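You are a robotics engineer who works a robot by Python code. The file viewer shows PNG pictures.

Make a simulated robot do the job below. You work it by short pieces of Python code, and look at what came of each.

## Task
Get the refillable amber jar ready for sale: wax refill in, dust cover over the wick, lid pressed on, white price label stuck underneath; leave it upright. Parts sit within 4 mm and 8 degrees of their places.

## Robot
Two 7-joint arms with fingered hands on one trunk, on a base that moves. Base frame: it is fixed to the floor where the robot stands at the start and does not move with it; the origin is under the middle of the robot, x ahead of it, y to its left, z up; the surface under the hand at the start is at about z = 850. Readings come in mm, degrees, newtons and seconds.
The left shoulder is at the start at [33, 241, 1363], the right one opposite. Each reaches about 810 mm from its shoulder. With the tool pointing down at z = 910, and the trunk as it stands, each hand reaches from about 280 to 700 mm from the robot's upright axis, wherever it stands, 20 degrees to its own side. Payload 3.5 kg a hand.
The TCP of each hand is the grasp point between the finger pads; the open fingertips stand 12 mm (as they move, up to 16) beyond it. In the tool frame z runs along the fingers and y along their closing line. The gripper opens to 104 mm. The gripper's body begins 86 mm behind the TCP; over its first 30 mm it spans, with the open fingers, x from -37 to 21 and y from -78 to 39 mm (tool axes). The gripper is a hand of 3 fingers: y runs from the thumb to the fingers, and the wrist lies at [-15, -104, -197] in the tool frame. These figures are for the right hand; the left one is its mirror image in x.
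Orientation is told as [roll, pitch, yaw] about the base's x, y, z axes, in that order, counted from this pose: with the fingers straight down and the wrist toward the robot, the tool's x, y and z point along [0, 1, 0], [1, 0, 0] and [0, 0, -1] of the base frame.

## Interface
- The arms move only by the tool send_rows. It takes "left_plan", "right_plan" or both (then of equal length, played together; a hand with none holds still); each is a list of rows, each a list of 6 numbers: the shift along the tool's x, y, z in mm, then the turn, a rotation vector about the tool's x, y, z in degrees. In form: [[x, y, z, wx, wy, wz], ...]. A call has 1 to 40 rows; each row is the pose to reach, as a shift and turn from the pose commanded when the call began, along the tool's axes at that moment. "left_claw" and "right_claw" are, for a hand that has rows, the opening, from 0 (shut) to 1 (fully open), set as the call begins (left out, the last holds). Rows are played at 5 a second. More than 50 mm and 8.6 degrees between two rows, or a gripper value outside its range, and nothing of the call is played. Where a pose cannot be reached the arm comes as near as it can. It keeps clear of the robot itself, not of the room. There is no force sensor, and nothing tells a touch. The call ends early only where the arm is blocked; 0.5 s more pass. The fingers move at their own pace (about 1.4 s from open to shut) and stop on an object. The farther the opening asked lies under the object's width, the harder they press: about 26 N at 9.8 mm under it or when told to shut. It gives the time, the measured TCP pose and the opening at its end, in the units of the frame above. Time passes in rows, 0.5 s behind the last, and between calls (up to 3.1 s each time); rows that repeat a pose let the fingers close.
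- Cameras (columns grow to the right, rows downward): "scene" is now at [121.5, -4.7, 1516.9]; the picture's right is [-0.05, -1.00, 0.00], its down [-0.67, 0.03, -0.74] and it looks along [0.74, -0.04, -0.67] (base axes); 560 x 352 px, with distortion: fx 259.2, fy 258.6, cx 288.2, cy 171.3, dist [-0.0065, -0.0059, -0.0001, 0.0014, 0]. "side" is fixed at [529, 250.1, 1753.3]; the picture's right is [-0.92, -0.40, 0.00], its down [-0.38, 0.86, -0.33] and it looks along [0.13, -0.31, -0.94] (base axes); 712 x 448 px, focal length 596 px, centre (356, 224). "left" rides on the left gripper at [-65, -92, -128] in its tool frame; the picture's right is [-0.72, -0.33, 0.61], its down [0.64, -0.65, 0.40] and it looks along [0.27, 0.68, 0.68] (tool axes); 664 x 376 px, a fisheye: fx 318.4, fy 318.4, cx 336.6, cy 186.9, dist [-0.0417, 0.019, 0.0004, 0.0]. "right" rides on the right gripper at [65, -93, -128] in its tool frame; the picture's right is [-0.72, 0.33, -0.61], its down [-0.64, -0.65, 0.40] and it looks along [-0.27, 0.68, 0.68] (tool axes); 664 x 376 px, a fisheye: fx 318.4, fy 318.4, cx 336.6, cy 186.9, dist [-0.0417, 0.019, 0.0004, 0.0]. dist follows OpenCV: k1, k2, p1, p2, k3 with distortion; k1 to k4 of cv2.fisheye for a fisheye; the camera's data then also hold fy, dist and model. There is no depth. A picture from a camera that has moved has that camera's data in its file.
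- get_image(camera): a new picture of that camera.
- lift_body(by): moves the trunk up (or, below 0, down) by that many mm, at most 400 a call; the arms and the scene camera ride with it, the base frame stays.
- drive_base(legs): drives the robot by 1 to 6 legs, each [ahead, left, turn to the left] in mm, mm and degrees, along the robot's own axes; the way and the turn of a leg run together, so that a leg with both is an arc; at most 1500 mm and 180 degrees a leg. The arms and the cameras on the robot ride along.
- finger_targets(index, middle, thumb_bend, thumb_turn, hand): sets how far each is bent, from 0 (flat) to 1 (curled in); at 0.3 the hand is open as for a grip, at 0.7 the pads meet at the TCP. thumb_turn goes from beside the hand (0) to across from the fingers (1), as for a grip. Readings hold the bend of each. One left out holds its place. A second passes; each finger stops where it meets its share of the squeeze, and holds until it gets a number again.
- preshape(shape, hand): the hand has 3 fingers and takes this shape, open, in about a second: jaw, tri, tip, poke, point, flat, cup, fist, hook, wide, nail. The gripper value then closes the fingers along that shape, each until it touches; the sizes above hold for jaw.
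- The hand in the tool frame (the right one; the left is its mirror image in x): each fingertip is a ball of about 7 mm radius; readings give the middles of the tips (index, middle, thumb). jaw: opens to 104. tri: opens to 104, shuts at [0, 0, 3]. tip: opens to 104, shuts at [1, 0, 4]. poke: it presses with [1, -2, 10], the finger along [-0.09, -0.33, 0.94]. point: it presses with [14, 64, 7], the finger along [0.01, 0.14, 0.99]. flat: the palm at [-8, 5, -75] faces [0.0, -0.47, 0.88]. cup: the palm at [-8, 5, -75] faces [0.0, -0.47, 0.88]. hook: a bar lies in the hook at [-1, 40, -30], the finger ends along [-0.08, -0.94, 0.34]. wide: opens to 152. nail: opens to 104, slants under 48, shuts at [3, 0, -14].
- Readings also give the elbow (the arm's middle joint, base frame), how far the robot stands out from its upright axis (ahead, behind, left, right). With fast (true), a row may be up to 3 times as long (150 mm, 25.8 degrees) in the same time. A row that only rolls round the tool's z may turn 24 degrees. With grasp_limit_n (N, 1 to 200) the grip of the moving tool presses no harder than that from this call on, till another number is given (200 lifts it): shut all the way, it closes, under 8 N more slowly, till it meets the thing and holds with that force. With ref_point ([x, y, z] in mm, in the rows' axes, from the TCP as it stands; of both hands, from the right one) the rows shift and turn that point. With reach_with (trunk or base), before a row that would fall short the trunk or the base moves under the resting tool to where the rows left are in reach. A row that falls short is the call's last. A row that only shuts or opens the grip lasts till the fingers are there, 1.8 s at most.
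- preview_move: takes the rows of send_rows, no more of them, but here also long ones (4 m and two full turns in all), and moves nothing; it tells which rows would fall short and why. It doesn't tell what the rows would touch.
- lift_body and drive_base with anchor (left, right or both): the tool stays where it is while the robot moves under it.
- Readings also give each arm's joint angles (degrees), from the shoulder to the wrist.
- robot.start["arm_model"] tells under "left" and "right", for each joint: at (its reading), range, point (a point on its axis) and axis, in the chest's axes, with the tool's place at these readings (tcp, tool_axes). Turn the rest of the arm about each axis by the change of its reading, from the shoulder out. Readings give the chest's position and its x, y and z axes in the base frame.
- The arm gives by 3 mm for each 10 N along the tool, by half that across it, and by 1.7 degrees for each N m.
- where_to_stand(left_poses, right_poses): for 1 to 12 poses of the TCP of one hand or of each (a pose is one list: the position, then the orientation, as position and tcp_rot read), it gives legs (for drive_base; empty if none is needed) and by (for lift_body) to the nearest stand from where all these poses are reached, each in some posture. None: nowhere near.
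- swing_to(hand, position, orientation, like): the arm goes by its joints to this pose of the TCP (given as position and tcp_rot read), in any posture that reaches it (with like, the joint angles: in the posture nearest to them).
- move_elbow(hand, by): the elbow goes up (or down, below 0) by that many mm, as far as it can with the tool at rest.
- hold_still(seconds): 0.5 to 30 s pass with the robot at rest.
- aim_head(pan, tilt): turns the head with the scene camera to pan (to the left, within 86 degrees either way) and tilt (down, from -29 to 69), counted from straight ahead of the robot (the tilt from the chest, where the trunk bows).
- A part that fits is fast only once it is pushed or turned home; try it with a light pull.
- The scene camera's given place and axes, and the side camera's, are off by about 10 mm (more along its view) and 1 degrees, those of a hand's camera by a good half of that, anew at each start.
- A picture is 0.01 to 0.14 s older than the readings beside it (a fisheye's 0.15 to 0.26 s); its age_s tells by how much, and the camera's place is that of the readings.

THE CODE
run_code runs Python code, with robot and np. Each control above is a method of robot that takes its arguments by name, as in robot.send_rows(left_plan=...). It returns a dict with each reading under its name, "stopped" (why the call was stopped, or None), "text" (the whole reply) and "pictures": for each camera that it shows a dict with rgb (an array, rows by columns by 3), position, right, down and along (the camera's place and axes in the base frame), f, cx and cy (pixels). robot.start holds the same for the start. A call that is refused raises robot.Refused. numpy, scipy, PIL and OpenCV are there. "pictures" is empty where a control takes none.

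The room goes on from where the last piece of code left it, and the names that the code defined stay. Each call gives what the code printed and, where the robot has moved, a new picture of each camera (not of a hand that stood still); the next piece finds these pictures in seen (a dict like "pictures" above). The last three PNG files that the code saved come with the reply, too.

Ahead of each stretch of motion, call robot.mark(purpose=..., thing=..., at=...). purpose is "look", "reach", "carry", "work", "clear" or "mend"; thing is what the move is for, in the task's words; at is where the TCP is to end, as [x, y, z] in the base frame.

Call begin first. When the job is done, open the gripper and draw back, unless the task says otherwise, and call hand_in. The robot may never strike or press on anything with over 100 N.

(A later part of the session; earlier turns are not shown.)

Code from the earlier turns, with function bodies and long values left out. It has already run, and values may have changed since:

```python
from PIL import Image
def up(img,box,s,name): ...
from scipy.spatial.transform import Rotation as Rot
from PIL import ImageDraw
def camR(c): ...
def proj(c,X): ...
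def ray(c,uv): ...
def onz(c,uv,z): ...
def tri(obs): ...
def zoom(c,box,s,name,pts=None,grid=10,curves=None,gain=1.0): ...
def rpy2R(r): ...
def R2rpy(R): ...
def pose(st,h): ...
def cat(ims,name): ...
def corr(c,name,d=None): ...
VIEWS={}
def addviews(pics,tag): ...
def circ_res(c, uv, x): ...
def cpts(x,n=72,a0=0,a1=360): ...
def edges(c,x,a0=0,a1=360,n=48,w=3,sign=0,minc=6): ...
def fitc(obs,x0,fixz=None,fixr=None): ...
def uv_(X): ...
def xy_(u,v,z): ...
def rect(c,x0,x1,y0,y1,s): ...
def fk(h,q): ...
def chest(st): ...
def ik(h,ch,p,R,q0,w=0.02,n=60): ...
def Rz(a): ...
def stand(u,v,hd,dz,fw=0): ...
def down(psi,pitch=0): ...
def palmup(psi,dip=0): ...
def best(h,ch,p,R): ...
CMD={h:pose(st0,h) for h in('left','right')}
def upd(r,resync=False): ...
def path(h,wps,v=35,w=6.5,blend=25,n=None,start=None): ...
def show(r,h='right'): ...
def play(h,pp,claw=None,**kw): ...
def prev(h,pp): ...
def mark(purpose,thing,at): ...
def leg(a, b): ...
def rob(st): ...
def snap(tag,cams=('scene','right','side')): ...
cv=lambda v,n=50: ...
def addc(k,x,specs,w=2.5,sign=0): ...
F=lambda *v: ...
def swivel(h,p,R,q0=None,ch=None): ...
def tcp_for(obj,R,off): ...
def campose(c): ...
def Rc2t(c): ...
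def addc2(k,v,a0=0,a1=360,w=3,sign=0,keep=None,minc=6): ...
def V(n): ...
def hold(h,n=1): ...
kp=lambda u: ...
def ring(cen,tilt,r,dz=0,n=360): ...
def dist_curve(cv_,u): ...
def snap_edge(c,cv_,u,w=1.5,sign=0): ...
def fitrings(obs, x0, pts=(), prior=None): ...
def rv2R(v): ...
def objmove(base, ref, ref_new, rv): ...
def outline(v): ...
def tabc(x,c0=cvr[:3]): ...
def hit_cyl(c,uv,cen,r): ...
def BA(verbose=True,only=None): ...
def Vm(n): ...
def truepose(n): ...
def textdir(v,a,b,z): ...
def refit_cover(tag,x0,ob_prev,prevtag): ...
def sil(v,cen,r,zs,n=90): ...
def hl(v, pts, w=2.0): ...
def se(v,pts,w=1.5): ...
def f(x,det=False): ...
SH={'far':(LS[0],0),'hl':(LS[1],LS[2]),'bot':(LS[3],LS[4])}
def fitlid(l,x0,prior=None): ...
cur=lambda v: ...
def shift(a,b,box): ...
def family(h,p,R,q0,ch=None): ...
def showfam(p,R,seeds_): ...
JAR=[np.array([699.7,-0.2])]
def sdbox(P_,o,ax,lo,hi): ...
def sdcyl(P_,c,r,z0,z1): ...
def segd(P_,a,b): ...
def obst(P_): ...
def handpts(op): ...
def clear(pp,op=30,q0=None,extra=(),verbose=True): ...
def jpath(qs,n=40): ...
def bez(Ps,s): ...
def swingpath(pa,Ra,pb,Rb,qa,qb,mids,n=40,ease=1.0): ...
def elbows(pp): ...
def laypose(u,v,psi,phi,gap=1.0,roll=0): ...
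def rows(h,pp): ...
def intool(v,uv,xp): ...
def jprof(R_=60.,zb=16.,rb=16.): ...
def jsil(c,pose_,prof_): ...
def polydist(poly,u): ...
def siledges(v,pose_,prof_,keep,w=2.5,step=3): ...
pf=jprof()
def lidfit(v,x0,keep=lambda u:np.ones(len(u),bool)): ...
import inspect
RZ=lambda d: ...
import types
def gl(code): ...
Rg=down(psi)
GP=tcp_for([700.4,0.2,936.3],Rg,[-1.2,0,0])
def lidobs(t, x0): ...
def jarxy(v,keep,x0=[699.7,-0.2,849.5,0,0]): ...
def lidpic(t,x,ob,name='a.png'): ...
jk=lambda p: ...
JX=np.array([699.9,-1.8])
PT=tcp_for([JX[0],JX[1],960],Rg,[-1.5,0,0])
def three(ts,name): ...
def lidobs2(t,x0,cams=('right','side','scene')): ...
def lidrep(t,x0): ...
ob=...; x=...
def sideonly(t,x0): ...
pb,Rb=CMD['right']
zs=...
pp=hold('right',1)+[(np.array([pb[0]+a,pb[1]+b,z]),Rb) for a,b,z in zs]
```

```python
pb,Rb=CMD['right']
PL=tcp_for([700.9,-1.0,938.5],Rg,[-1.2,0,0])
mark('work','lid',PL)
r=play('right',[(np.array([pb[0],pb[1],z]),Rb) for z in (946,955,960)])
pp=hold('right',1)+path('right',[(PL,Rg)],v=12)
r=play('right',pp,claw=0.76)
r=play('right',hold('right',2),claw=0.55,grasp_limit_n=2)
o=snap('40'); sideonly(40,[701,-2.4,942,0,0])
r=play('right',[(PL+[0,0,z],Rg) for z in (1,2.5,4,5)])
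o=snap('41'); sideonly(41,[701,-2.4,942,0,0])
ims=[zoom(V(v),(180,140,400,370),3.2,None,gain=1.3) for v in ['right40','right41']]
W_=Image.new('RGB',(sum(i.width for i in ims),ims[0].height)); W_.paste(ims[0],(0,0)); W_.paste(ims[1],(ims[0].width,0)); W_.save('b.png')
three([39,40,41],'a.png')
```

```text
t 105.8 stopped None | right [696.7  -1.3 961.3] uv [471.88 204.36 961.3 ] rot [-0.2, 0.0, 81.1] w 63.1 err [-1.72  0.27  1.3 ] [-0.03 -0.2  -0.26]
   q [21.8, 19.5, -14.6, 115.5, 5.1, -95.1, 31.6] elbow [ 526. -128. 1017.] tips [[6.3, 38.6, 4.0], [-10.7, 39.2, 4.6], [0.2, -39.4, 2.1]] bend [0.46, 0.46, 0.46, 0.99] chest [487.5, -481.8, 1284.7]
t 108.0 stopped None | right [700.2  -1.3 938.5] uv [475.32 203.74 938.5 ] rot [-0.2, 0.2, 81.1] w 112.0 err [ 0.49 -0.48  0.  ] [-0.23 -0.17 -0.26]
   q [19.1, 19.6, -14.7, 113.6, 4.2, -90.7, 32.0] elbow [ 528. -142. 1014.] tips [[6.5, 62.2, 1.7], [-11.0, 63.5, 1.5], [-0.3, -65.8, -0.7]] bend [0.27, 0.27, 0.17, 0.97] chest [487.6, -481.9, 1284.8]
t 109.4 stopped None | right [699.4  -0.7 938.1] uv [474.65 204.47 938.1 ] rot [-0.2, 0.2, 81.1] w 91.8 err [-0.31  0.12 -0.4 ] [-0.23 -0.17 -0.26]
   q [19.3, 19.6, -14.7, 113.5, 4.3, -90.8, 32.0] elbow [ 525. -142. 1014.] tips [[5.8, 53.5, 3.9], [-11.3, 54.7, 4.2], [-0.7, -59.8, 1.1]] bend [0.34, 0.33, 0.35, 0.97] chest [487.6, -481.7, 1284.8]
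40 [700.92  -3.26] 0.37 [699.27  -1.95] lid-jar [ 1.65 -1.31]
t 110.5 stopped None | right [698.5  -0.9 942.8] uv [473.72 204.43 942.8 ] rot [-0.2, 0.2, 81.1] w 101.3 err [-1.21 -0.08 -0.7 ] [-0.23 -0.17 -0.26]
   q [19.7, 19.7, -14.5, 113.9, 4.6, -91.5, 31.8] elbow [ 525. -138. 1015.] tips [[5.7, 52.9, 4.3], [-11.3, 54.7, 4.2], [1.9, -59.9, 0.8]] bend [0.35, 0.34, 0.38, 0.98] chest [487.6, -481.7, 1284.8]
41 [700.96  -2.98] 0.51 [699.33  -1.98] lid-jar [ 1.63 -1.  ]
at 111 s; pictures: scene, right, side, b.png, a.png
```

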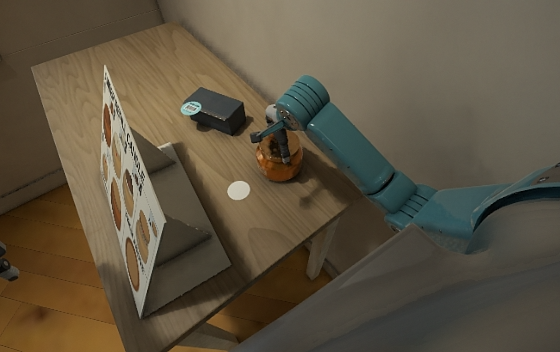

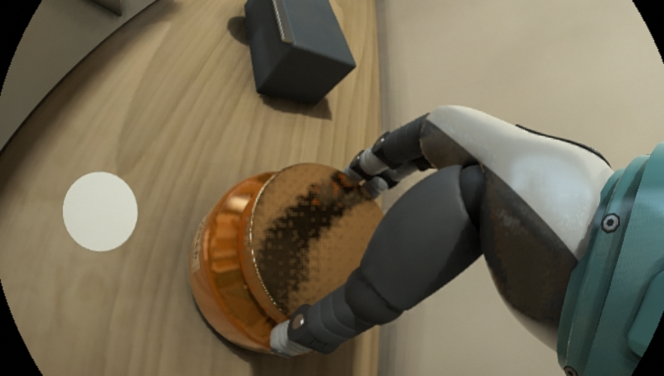

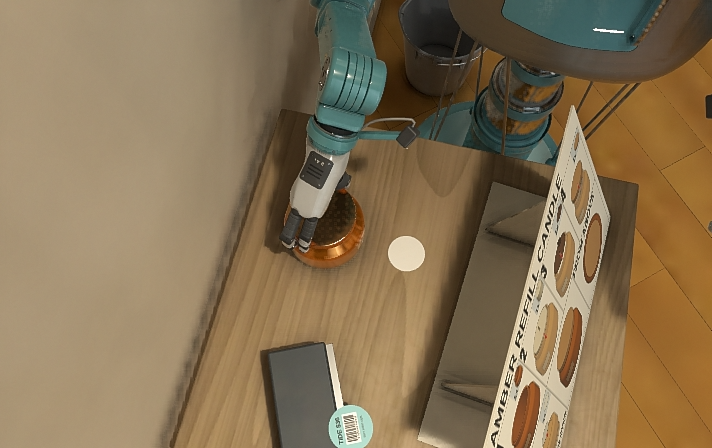

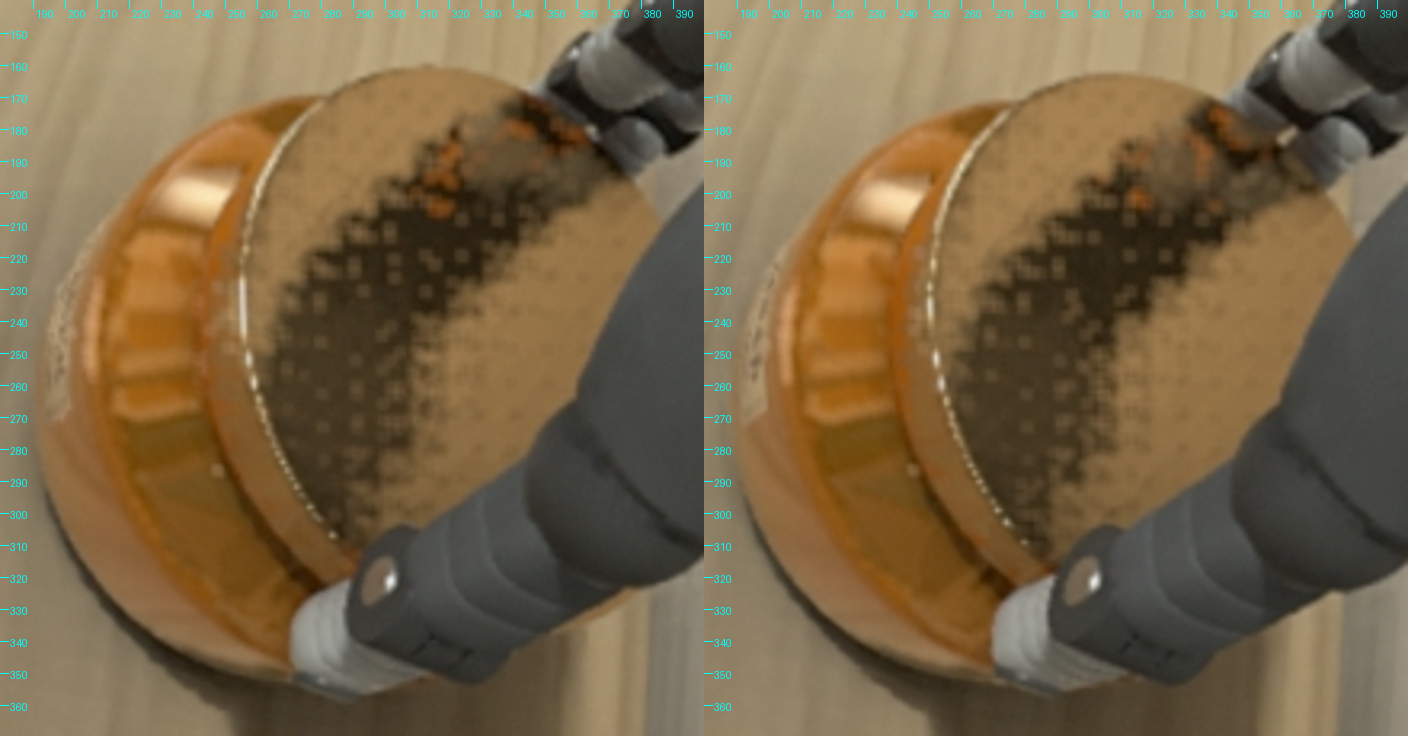

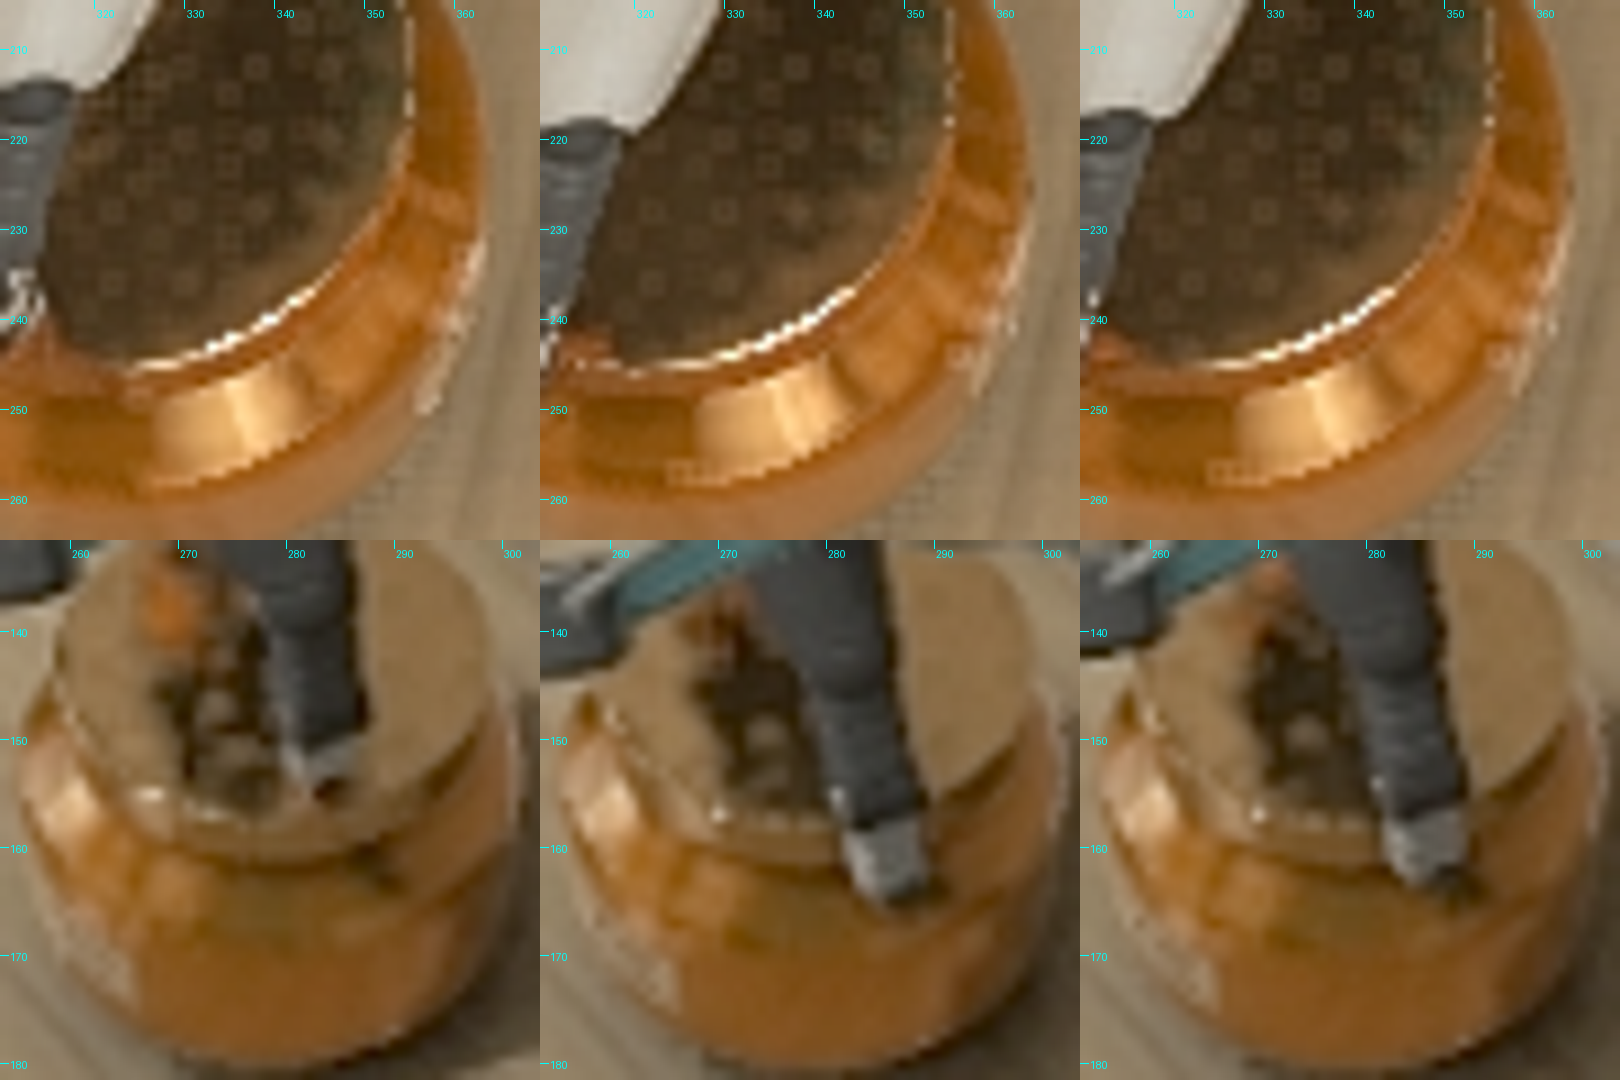

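```python
for k in VIEWS:
    if k.startswith('right') and int(k[5:])<12:
        p_,R_=campose(VIEWS[k][1]); print(k,p_.round(1),R2rpy(R_).round(0),R_[:,2].round(2),R_[:,1].round(2))
W_=Image.new('RGB',(1600,1000))
for i,t in enumerate([3,4,5,6]):
    W_.paste(zoom(V('side%d'%t),(260,20,500,320),1.66,None,gain=1.3,grid=0),(i*400,0))
for i,t in enumerate([27,28,29,7]):
    W_.paste(zoom(V('side%d'%t),(280,100,520,400),1.66,None,gain=1.3,grid=0),(i*400,500))
W_.save('a.png')
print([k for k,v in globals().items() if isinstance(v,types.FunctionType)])
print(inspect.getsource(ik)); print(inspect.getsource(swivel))
```

```text
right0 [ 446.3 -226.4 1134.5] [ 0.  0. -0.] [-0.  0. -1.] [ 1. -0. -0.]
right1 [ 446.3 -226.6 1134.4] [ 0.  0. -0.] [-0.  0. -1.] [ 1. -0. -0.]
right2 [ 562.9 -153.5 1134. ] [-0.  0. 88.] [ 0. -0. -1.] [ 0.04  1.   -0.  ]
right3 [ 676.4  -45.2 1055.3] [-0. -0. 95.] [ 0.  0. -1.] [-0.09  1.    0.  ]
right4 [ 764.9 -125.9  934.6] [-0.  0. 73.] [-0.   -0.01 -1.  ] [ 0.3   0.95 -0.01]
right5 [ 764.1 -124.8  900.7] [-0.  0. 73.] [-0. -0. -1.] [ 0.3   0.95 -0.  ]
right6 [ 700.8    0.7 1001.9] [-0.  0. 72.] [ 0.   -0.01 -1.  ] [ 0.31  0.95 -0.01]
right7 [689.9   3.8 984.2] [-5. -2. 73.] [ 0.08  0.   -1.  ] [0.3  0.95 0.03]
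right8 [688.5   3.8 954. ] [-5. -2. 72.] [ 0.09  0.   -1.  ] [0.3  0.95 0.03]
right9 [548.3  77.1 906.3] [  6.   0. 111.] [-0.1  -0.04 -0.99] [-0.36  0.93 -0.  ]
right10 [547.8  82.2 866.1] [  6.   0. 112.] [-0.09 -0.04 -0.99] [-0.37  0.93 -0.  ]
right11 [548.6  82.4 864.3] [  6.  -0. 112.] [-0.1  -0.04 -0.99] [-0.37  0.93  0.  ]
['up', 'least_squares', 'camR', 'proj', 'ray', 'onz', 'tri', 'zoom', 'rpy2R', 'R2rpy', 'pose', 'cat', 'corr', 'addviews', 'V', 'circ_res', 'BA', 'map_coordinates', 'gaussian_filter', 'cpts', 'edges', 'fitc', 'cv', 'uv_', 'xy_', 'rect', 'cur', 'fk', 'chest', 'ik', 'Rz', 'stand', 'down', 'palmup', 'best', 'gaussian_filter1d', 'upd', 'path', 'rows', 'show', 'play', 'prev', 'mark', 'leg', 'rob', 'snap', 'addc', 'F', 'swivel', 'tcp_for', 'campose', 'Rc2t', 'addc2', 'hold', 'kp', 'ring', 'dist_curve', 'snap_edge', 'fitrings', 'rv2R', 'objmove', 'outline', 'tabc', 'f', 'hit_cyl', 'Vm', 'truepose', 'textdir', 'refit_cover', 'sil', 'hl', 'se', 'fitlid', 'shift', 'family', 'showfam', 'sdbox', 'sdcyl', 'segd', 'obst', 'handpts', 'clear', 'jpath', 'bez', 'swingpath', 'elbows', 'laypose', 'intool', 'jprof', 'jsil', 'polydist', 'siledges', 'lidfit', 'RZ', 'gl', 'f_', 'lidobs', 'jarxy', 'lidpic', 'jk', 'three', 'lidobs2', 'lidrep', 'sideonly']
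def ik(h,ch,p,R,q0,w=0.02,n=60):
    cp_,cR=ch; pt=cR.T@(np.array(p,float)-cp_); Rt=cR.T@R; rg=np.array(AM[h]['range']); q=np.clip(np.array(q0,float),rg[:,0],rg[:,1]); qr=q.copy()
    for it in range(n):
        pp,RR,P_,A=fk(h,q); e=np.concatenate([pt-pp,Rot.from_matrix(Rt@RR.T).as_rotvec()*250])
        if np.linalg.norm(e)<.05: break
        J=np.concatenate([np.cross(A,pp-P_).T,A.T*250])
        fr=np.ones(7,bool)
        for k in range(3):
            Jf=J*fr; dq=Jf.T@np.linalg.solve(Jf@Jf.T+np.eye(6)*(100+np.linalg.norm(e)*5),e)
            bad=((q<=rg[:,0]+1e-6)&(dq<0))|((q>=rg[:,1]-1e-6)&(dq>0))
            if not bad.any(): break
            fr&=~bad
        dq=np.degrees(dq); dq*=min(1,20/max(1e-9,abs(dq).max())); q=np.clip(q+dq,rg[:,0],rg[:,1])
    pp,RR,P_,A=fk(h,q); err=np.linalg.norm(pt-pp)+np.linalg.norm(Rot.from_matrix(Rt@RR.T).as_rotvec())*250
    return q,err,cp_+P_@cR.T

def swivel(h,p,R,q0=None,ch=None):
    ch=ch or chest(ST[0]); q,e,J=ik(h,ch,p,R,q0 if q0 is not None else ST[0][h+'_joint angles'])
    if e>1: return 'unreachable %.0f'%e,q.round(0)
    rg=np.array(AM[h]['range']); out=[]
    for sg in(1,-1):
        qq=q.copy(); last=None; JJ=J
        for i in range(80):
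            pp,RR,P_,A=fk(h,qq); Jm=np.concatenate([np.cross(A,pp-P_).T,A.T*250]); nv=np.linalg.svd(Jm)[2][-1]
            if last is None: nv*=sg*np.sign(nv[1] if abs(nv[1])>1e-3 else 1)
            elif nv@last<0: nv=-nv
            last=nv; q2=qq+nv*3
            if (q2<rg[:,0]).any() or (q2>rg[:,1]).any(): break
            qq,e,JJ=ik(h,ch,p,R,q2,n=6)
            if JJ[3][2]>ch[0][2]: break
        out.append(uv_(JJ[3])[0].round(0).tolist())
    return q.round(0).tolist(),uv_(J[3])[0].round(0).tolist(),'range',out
at 111 s; pictures: a.png
```

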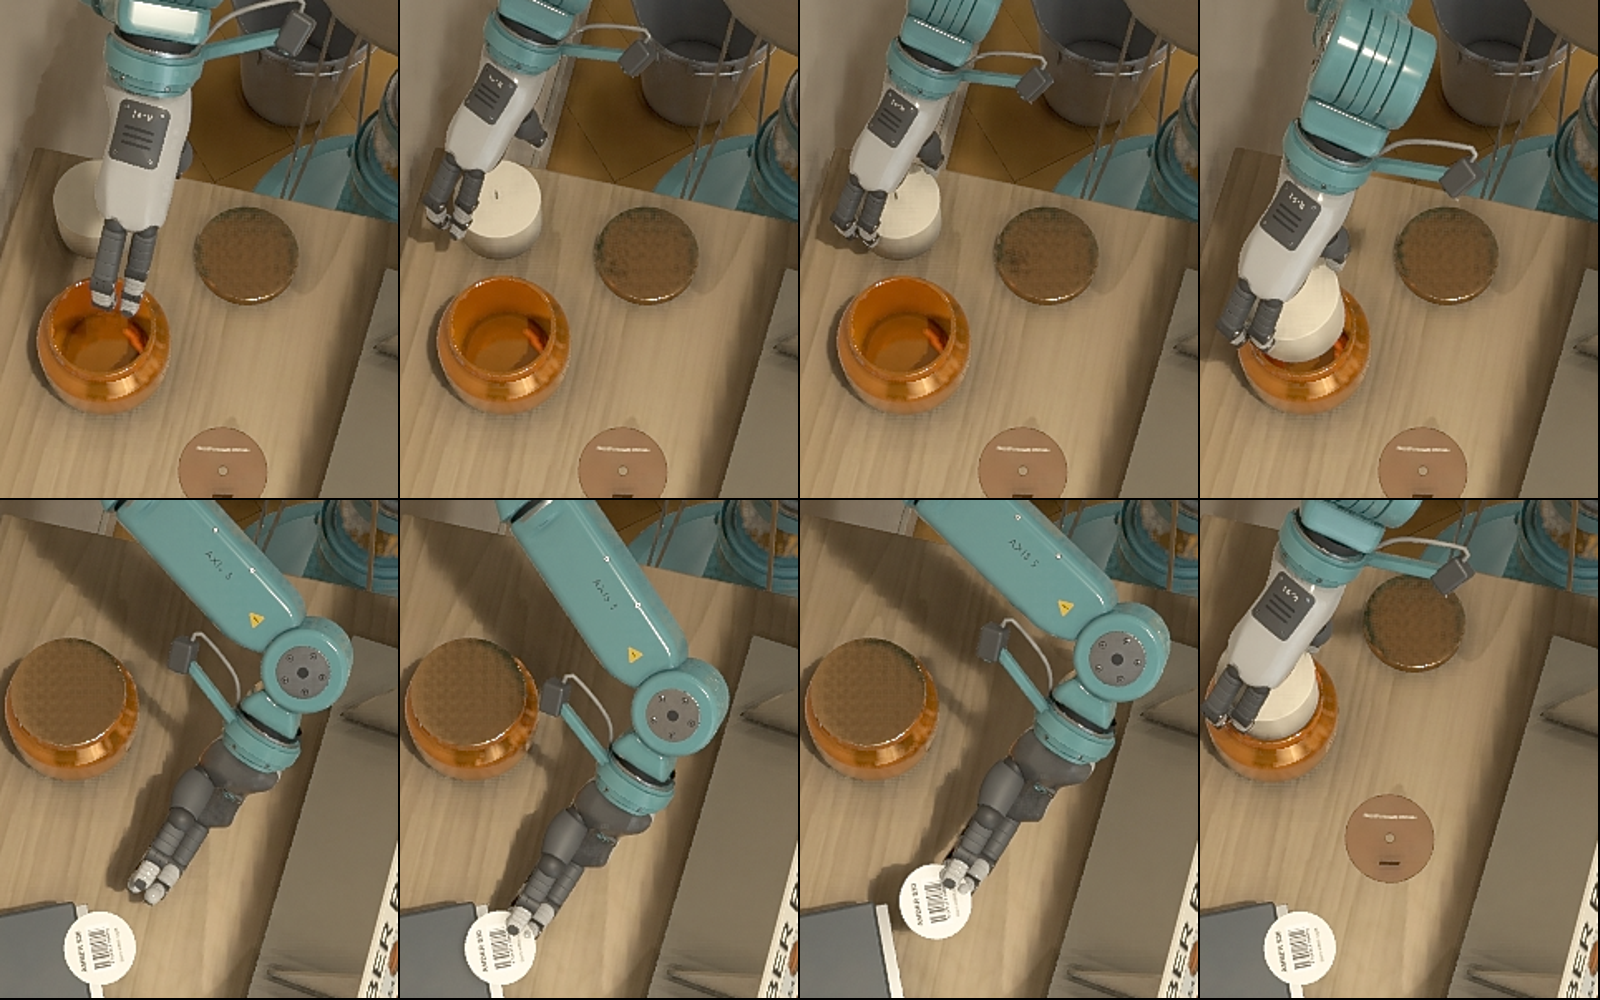

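```python
def shake(az,pitch,roll=0):
    a,p_=np.radians([az,pitch]); z=np.array([np.cos(a)*np.cos(p_),np.sin(a)*np.cos(p_),-np.sin(p_)]); y=np.array([np.sin(a),-np.cos(a),0]); return np.stack([np.cross(y,z),y,z],1)@RZ(roll)
JC=np.array([699.3,-1.9]); JAR[0]=JC.copy(); LC2=np.array([570.4,-24.7])
pc_,Rc_=CMD['right']
for az in [95,105,115,125,135,145]:
  for pit in [10,20,30]:
    Rs=shake(az,pit); zt=888
    Pg=tcp_for([JC[0],JC[1],zt],Rs,[0,0,-3]); Pl=tcp_for([LC2[0],LC2[1],zt],Rs,[0,0,-3])
    hz=Rs[:,2]*[1,1,0]; hz/=np.linalg.norm(hz)
    Rm=Rot.from_rotvec(Rot.from_matrix(Rs@Rc_.T).as_rotvec()*0.6).as_matrix()@Rc_
    wps=[(pc_+[0,0,35],Rc_),(Pg-hz*55+[0,0,110],Rm),(Pg-hz*50+[0,0,30],Rs),(Pg,Rs)]
    p1=path('right',wps,v=40,w=7.5,blend=30); p2=path('right',[(Pl+[0,0,12],Rs)],start=(Pg+[0,0,12],Rs))
    w1,q1=clear(p1,150,verbose=False); w2,q2=clear(p2,120,q0=q1,verbose=False)
    print(az,pit,len(p1),'elb',elbows(p1+p2)[:,0].max(),[v[0] for v in w1.values()],q1.round(0),[v[0] for v in w2.values()],q2.round(0))
```

```text
row 15 ik err 7.916622927855718
row 16 ik err 16.58243333191606
row 17 ik err 26.3800399642777
row 0 ik err 11.815731062061943
row 1 ik err 14.404113547729555
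row 2 ik err 23.18885869632422
row 3 ik err 33.27639255014139
row 4 ik err 40.79497335613041
row 5 ik err 44.83144320290519
95 10 18 elb 526.0 [31, 10, 0, 109, 156, 112] [ -7. -11.  -5.  91. -95. -42. 172.] [76, 22, -46, 151, 74, 33] [  3.  -3. -40.  83. -82. -77. 172.]
95 20 18 elb 526.0 [31, 18, -3, 109, 156, 114] [ -6. -21.   4.  95. -92. -34. 156.] [76, 30, -48, 151, 58, 36] [  -5.  -23.  -17.   85. -100.  -56.  165.]
95 30 17 elb 526.0 [31, 17, -7, 109, 151, 121] [ -5. -16.  -2. 100. -72. -47. 134.] [75, 29, -49, 152, 40, 39] [ -3. -23. -19.  90. -87. -62. 147.]
row 15 ik err 4.512194944052894
row 16 ik err 10.21028580610713
row 17 ik err 12.44363697258435
row 0 ik err 6.73686101991251
row 1 ik err 8.151108554405372
row 2 ik err 10.342422288095587
row 3 ik err 12.409613077714376
row 4 ik err 16.988778928153465
row 5 ik err 19.898557069415432
105 10 18 elb 527.0 [30, 10, 0, 109, 157, 144] [ -9.  -8.  -3.  95. -92. -29. 172.] [71, 22, -46, 149, 92, 57] [ -2.  -2. -34.  89. -86. -62. 172.]
105 20 17 elb 526.0 [31, 18, -3, 109, 157, 148] [ -8. -23.  11.  99. -79. -17. 140.] [71, 30, -45, 148, 81, 59] [-10. -23. -13.  93. -98. -40. 159.]
105 30 16 elb 526.0 [31, 17, -7, 109, 156, 154] [ -7. -23.   9. 104. -57. -28. 111.] [71, 29, -45, 147, 71, 62] [ -9. -23. -15.  97. -82. -47. 137.]
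115 10 17 elb 527.0 [30, 6, 0, 109, 158, 163] [ -8. -18.  15.  94.   4.   5.  66.] [68, 18, -45, 137, 112, 66] [-13. -23.  -5.  91.  53.  22.  11.]
115 20 16 elb 527.0 [30, 18, -3, 109, 158, 163] [ -8. -22.  16. 102. -13.  -9.  74.] [67, 30, -43, 137, 99, 68] [-13. -23.  -8.  98. -90. -24. 148.]
115 30 15 elb 526.0 [31, 17, -7, 109, 158, 162] [ -8. -20.  12. 107. -27. -24.  83.] [67, 29, -43, 136, 85, 70] [-12. -23. -10. 103. -70. -34. 121.]
125 10 16 elb 528.0 [26, 8, 0, 109, 158, 161] [-10.  -2.   6.  95.  33.   3.  50.] [67, 19, -49, 127, 134, 68] [-13. -22.   1.  95.  24.   7.  40.]
125 20 15 elb 527.0 [26, 18, -3, 109, 158, 161] [-10. -10.  12. 102.  15. -13.  55.] [66, 30, -50, 126, 118, 69] [-14. -23.  -2. 102. -53. -11. 109.]
125 30 14 elb 527.0 [26, 17, -7, 109, 158, 161] [ -8. -12.  12. 107.  -1. -26.  63.] [66, 29, -50, 126, 102, 71] [-13. -23.  -5. 107. -43. -25.  92.]
135 10 16 elb 528.0 [18, 7, 0, 109, 158, 163] [ -9.  21. -11.  93.  75.  11.  28.] [65, 19, -44, 118, 156, 71] [-12.  -7.  -6.  97.  68.   3.   7.]
135 20 15 elb 528.0 [20, 18, -3, 109, 158, 163] [ -9.  -0.  11. 101.  43. -17.  35.] [67, 30, -45, 117, 138, 71] [-13. -23.   5. 104.  26. -15.  30.]
135 30 14 elb 528.0 [20, 17, -7, 109, 158, 163] [ -8.  -5.  13. 106.  22. -30.  45.] [67, 29, -45, 117, 119, 70] [-12. -23.   2. 109.  -5. -25.  52.]
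145 10 15 elb 530.0 [-16, 6, 0, 109, 158, 169] [ -4.  -2.  20.  89.  91. -33. -11.] [38, 18, -39, 109, 173, 70] [-10. -16.   9.  97.  80. -22. -12.]
145 20 14 elb 530.0 [-7, 18, -3, 109, 158, 168] [ -6.   1.  16.  97.  66. -29.  12.] [42, 30, -34, 109, 158, 70] [-10. -18.   8. 104.  44. -25.  15.]
145 30 13 elb 529.0 [4, 17, -7, 109, 158, 169] [ -6.  -0.  15. 104.  42. -36.  27.] [50, 29, -34, 108, 138, 69] [-10. -21.   7. 109.  20. -33.  28.]
at 111 s; pictures: none, as the robot has not moved
```

```python
def finger(K,T):
    # 3 links 45,25,19 in the plane through K,T and tool y; the two outer joints bent alike
    K=np.array(K,float); T=np.array(T,float); d=T-K; L_=np.linalg.norm(d); e1=d/L_; e2=np.array([0,1.,0])-e1*e1[1]; e2/=np.linalg.norm(e2)
    from scipy.optimize import brentq
    ch=lambda b:np.array([0,45,45+25*np.exp(-1j*b),45+25*np.exp(-1j*b)+19*np.exp(-1j*b*1.7)])
    b=brentq(lambda b:abs(ch(b)[-1])-min(L_,88.9),0,2); z=ch(b); z=z*np.conj(z[-1])/abs(z[-1])*L_/abs(z[-1])
    return K+z.real[:,None]*e1+z.imag[:,None]*e2
def tipz(y): return np.interp(y,[0,52,59,63,67,75,87],[4,4,3,1.3,-1,-5.5,-13.5])
def handm(yf,yt):
    S=[]
    for Kx,tx in [(12,6),(-10,-11)]:
        J=finger([Kx,28 if Kx>0 else 31,-77 if Kx>0 else -75],[tx,yf,tipz(yf)])
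        for a,b,r0,r1,nm in [(0,1,10,10,'prox'),(1,2,9,9,'mid'),(2,3,8,7,'dist')]:
            for s in np.linspace(0,1,6): S.append((J[a]+(J[b]-J[a])*s,r0+(r1-r0)*s,('i' if Kx>0 else 'm')+nm))
    B=np.array([14,-33,-92.]); T=np.array([0,-yt,tipz(yt)-1.5])
    for s in np.linspace(0,1,21): S.append((B+(T-B)*s,np.interp(s,[0,.15,.38,.45,.7,.8,1],[13,14,12,11,10.5,9.3,8.5]),'th%.2f'%s))
    for x in(-18,0,12):
        for s in np.linspace(0,80,9): S.append((np.array([x,28,-77.])-s*np.array([0,.88,.47]),11,'palm'))
    return S
def drawhand(v,S,p_,R_,box,s):
    c=V(v); im=zoom(c,box,s,None,gain=1.3); d=ImageDraw.Draw(im)
    for X,r_,nm in S:
        if nm=='palm': continue
        Xw=p_+R_@X; w_=Xw-c['position']; w_/=np.linalg.norm(w_); e1=np.cross(w_,[0.3,0.2,1]); e1/=np.linalg.norm(e1); e2=np.cross(w_,e1)
        a=np.linspace(0,2*np.pi,25); q=proj(c,Xw+r_*(np.cos(a)[:,None]*e1+np.sin(a)[:,None]*e2))
        d.line([((u+.5-box[0])*s,(v_+.5-box[1])*s) for u,v_ in q],fill=(0,255,0))
    return im
S=handm(60.5,64)[::2]
p33,R33=campose(VIEWS['right33'][1])
i1=drawhand('right33',S,p33,R33,(250,80,560,376),2.7); i2=drawhand('side33',S,GP+[0,0,27],Rg,(265,130,365,270),5.7)
W_=Image.new('RGB',(i1.width+i2.width,800)); W_.paste(i1,(0,0)); W_.paste(i2,(i1.width,0)); W_.save('a.png')
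# stored views that show the hand from its side
W_=Image.new('RGB',(1600,800))
W_.paste(zoom(V('scene1'),(370,130,470,240),7,None,gain=1.3),(0,0)); W_.paste(zoom(V('side2'),(300,20,560,260),3.3,None,gain=1.3),(700,0)); W_.save('b.png')
```

```text
at 111 s; pictures: a.png, b.png
```

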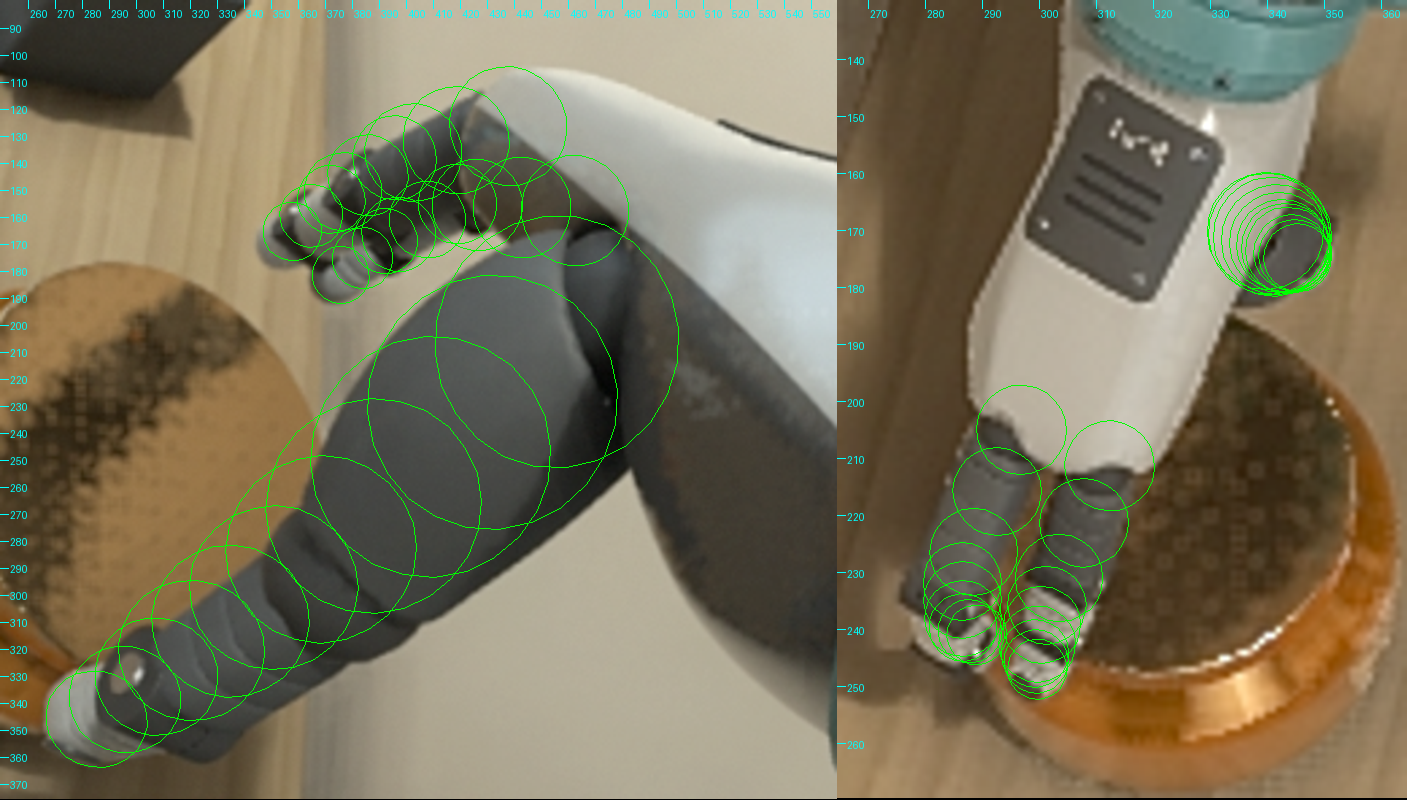

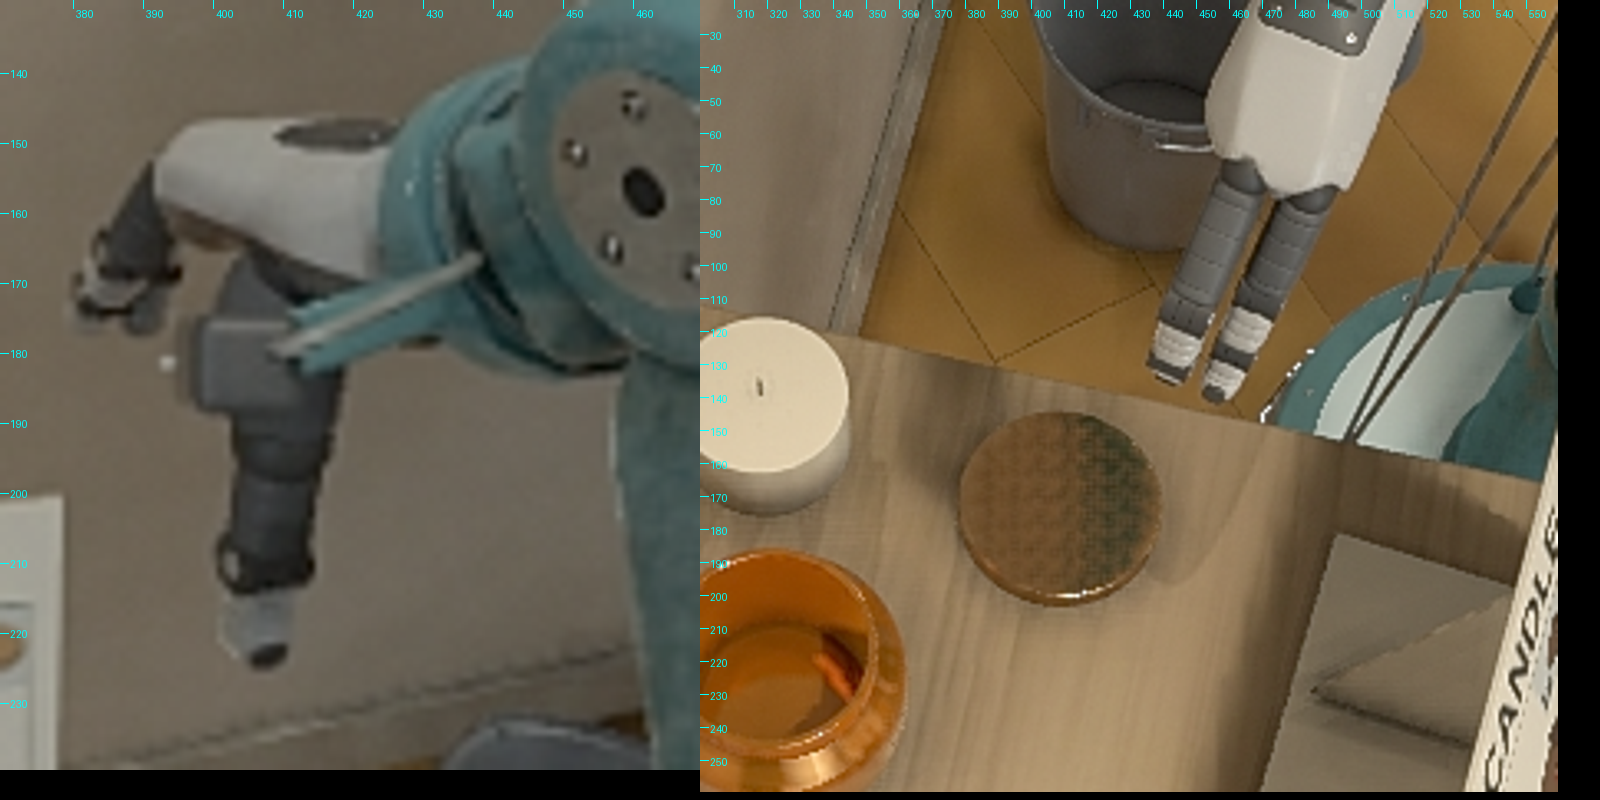

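```python
prof=np.array([(0,0),(0,47)]+[(z,r_) for z,r_ in pf]+[(68,52.5),(76,48.5),(78.5,48.5),(78.5,50.1),(92.5,50.1),(92.5,0)],float)
_s=np.concatenate([[0],np.cumsum(np.linalg.norm(np.diff(prof,axis=0),axis=1))]); _t=np.arange(0,_s[-1],0.25); PZ=np.interp(_t,_s,prof[:,0]); PR=np.interp(_t,_s,prof[:,1])
def jdist(X,base):
    d=X-base; rr=np.hypot(d[:,0],d[:,1]); D=np.hypot(rr[:,None]-PR,d[:,2:3]-PZ); j=D.argmin(1)
    inside=(d[:,2]>0)&(d[:,2]<92.5)&(rr<np.interp(d[:,2],prof[1:-1,0],prof[1:-1,1]))
    return D.min(1)*np.where(inside,-1,1),np.degrees(np.arctan2(d[:,1],d[:,0])),PZ[j]
def hd(p_,R_,yf,yt,base):
    S=handm(yf,yt); X=np.array([s[0] for s in S])@R_.T+p_; d,a,z=jdist(X,base); return d-np.array([s[1] for s in S]),a,z,np.array([s[2] for s in S]),X
def contacts(p_,R_,base):
    out={}
    for y in np.arange(87,55,-0.5):
        d,a,z,nm,X=hd(p_,R_,y,min(y,85),base)
        for g in 'imt':
            m_=np.array([n[0]==g for n in nm]); j=np.where(m_)[0][d[m_].argmin()]
            if g not in out and d[j]<0: out[g]=(y,str(nm[j]),round(a[j]),round(z[j]+849.5))
        if len(out)==3: break
    pm=d[nm=='palm'].min()
    return out,pm
JB=np.array([JC[0],JC[1],849.5])
for pit,zt in [(10,888),(20,886),(30,883)]:
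  for zo in [4,0,-4,-8,-12]:
    for yo in [3,9]:
        Rs=shake(125,pit); Pg=tcp_for([JC[0],JC[1],zt],Rs,[0,yo,zo]); o_,pm=contacts(Pg,Rs,JB)
        wedge=180-(((o_['i'][2]+o_['m'][2])/2-o_['t'][2])%360)
        print(pit,zo,yo,o_,'palm',round(pm),'wedge',wedge)
```

```text
10 4 3 {'t': (np.float64(70.0), 'th0.70', -117, 898), 'i': (np.float64(69.5), 'idist', 27, 896), 'm': (np.float64(69.0), 'mdist', 28, 878)} palm 13 wedge 35.5
10 4 9 {'i': (np.float64(76.0), 'imid', 8, 901), 'm': (np.float64(75.0), 'mdist', 25, 879), 't': (np.float64(63.5), 'th0.70', -119, 898)} palm 11 wedge 44.5
10 0 3 {'t': (np.float64(72.5), 'th0.70', -120, 898), 'i': (np.float64(71.0), 'imid', 14, 900), 'm': (np.float64(69.5), 'mdist', 31, 878)} palm 9 wedge 37.5
10 0 9 {'i': (np.float64(78.0), 'imid', 6, 901), 'm': (np.float64(75.5), 'mdist', 28, 878), 't': (np.float64(65.5), 'th0.70', -122, 897)} palm 7 wedge 41.0
10 -4 3 {'i': (np.float64(74.5), 'iprox', -14, 905), 't': (np.float64(74.5), 'th0.65', -119, 898), 'm': (np.float64(69.5), 'mdist', 35, 877)} palm 5 wedge 50.5
10 -4 9 {'i': (np.float64(87.0), 'iprox', -18, 905), 'm': (np.float64(75.5), 'mdist', 32, 877), 't': (np.float64(67.5), 'th0.65', -121, 898)} palm 3 wedge 52.0
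10 -8 3 {'i': (np.float64(86.5), 'iprox', -20, 905), 't': (np.float64(77.5), 'th0.55', -114, 901), 'm': (np.float64(70.0), 'mprox', -11, 886)} palm 1 wedge 81.5
10 -8 9 {'i': (np.float64(87.0), 'iprox', -16, 905), 'm': (np.float64(85.0), 'mprox', -22, 888), 't': (np.float64(69.5), 'th0.60', -120, 899)} palm 0 wedge 79.0
10 -12 3 {'i': (np.float64(87.0), 'iprox', -18, 905), 'm': (np.float64(87.0), 'mprox', -24, 888), 't': (np.float64(81.0), 'th0.50', -113, 901)} palm -2 wedge 88.0
10 -12 9 {'i': (np.float64(87.0), 'iprox', -14, 905), 'm': (np.float64(87.0), 'mprox', -28, 888), 't': (np.float64(72.0), 'th0.55', -119, 900)} palm -4 wedge 82.0
20 4 3 {'t': (np.float64(71.5), 'th0.70', -118, 901), 'i': (np.float64(70.0), 'imid', 17, 901), 'm': (np.float64(69.0), 'mdist', 27, 878)} palm 12 wedge 40.0
20 4 9 {'i': (np.float64(76.5), 'imid', 10, 903), 'm': (np.float64(74.5), 'mdist', 24, 879), 't': (np.float64(64.5), 'th0.70', -121, 901)} palm 10 wedge 42.0
20 0 3 {'t': (np.float64(73.5), 'th0.65', -118, 902), 'i': (np.float64(72.0), 'imid', 16, 902), 'm': (np.float64(69.5), 'mdist', 30, 876)} palm 8 wedge 39.0
20 0 9 {'i': (np.float64(79.0), 'imid', 9, 904), 'm': (np.float64(75.0), 'mdist', 27, 878), 't': (np.float64(66.5), 'th0.65', -120, 901)} palm 6 wedge 42.0
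20 -4 3 {'t': (np.float64(76.0), 'th0.60', -117, 902), 'i': (np.float64(75.0), 'iprox', -4, 908), 'm': (np.float64(69.5), 'mdist', 33, 875)} palm 4 wedge 48.5
20 -4 9 {'i': (np.float64(87.0), 'iprox', -16, 911), 'm': (np.float64(75.5), 'mdist', 30, 876), 't': (np.float64(68.5), 'th0.65', -123, 901)} palm 2 wedge 50.0
20 -8 3 {'i': (np.float64(86.5), 'iprox', -10, 910), 't': (np.float64(79.0), 'th0.55', -116, 903), 'm': (np.float64(73.0), 'mprox', -18, 896)} palm 0 wedge 78.0
20 -8 9 {'i': (np.float64(87.0), 'iprox', -14, 911), 'm': (np.float64(87.0), 'mprox', -29, 898), 't': (np.float64(71.0), 'th0.60', -122, 901)} palm -2 wedge 79.5
20 -12 3 {'i': (np.float64(87.0), 'iprox', -15, 912), 'm': (np.float64(87.0), 'mprox', -31, 898), 't': (np.float64(82.0), 'th0.50', -115, 904)} palm -3 wedge 88.0
20 -12 9 {'i': (np.float64(87.0), 'iprox', -11, 911), 'm': (np.float64(87.0), 'mprox', -28, 897), 't': (np.float64(73.5), 'th0.55', -121, 902)} palm -5 wedge 78.5
30 4 3 {'t': (np.float64(72.5), 'th0.70', -121, 902), 'i': (np.float64(71.0), 'imid', 16, 903), 'm': (np.float64(69.0), 'mdist', 26, 877)} palm 8 wedge 38.0
30 4 9 {'i': (np.float64(78.0), 'imid', 13, 905), 'm': (np.float64(74.5), 'mdist', 23, 878), 't': (np.float64(66.0), 'th0.70', -123, 902)} palm 6 wedge 39.0
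30 0 3 {'t': (np.float64(75.0), 'th0.65', -120, 903), 'i': (np.float64(73.0), 'imid', 14, 904), 'm': (np.float64(69.5), 'mdist', 28, 875)} palm 5 wedge 39.0
30 0 9 {'i': (np.float64(80.5), 'imid', 11, 905), 'm': (np.float64(75.0), 'mdist', 26, 876), 't': (np.float64(68.0), 'th0.65', -122, 902)} palm 2 wedge 39.5
30 -4 3 {'i': (np.float64(78.0), 'iprox', -8, 915), 't': (np.float64(77.5), 'th0.60', -119, 904), 'm': (np.float64(69.5), 'mdist', 31, 873)} palm 1 wedge 49.5
30 -4 9 {'i': (np.float64(87.0), 'iprox', -12, 916), 'm': (np.float64(82.5), 'mprox', -22, 903), 't': (np.float64(70.0), 'th0.65', -125, 902)} palm -1 wedge 72.0
30 -8 3 {'i': (np.float64(87.0), 'iprox', -14, 918), 'm': (np.float64(86.0), 'mprox', -24, 903), 't': (np.float64(80.5), 'th0.55', -119, 905)} palm -2 wedge 80.0
30 -8 9 {'i': (np.float64(87.0), 'iprox', -10, 916), 'm': (np.float64(87.0), 'mprox', -28, 904), 't': (np.float64(72.5), 'th0.60', -124, 902)} palm -4 wedge 75.0
30 -12 3 {'i': (np.float64(87.0), 'iprox', -11, 917), 'm': (np.float64(87.0), 'mprox', -30, 904), 't': (np.float64(84.0), 'th0.50', -118, 905)} palm -5 wedge 82.5
30 -12 9 {'i': (np.float64(87.0), 'iprox', -16, 919), 'm': (np.float64(87.0), 'mprox', -27, 903), 't': (np.float64(75.5), 'th0.50', -120, 905)} palm -7 wedge 81.5
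at 111 s; pictures: none, as the robot has not moved
```

```python
def prof_pts(v,ax,prof_):
    c=V(v); w_=c['position'][:2]-ax; d=np.linalg.norm(w_); w_/=d; t_=np.array([-w_[1],w_[0]]); out=[]
    for sg in(1,-1):
        P_=[np.r_[ax+r_*(w_*r_/d+sg*t_*np.sqrt(1-(r_/d)**2)),849.5+z] for z,r_ in prof_]; out.append(proj(c,np.array(P_)))
    return out
pp_=np.stack([PZ,PR],1)[190:-200:8]
ims=[]
for v,box,s,ax in [('right32',(400,230,510,360),6,[700.4,-0.5]),('right30',(380,200,510,360),4.9,[700.4,-0.5])]:
    ims.append(zoom(V(v),box,s,None,gain=1.4,curves=prof_pts(v,np.array(ax),pp_)))
W_=Image.new('RGB',(sum(i.width for i in ims),790)); W_.paste(ims[0],(0,0)); W_.paste(ims[1],(ims[0].width,0)); W_.save('a.png')
W_=Image.new('RGB',(1660,1128))
for i,t in enumerate(['right3','right4','right9','right10','right17','left6','left7','right2','left2']):
    W_.paste(Image.fromarray(VIEWS[t][1]['rgb']).crop((40,0,590,376)),((i%3)*552,(i//3)*376))
W_.save('b.png')
```

```text
at 111 s; pictures: a.png, b.png
```

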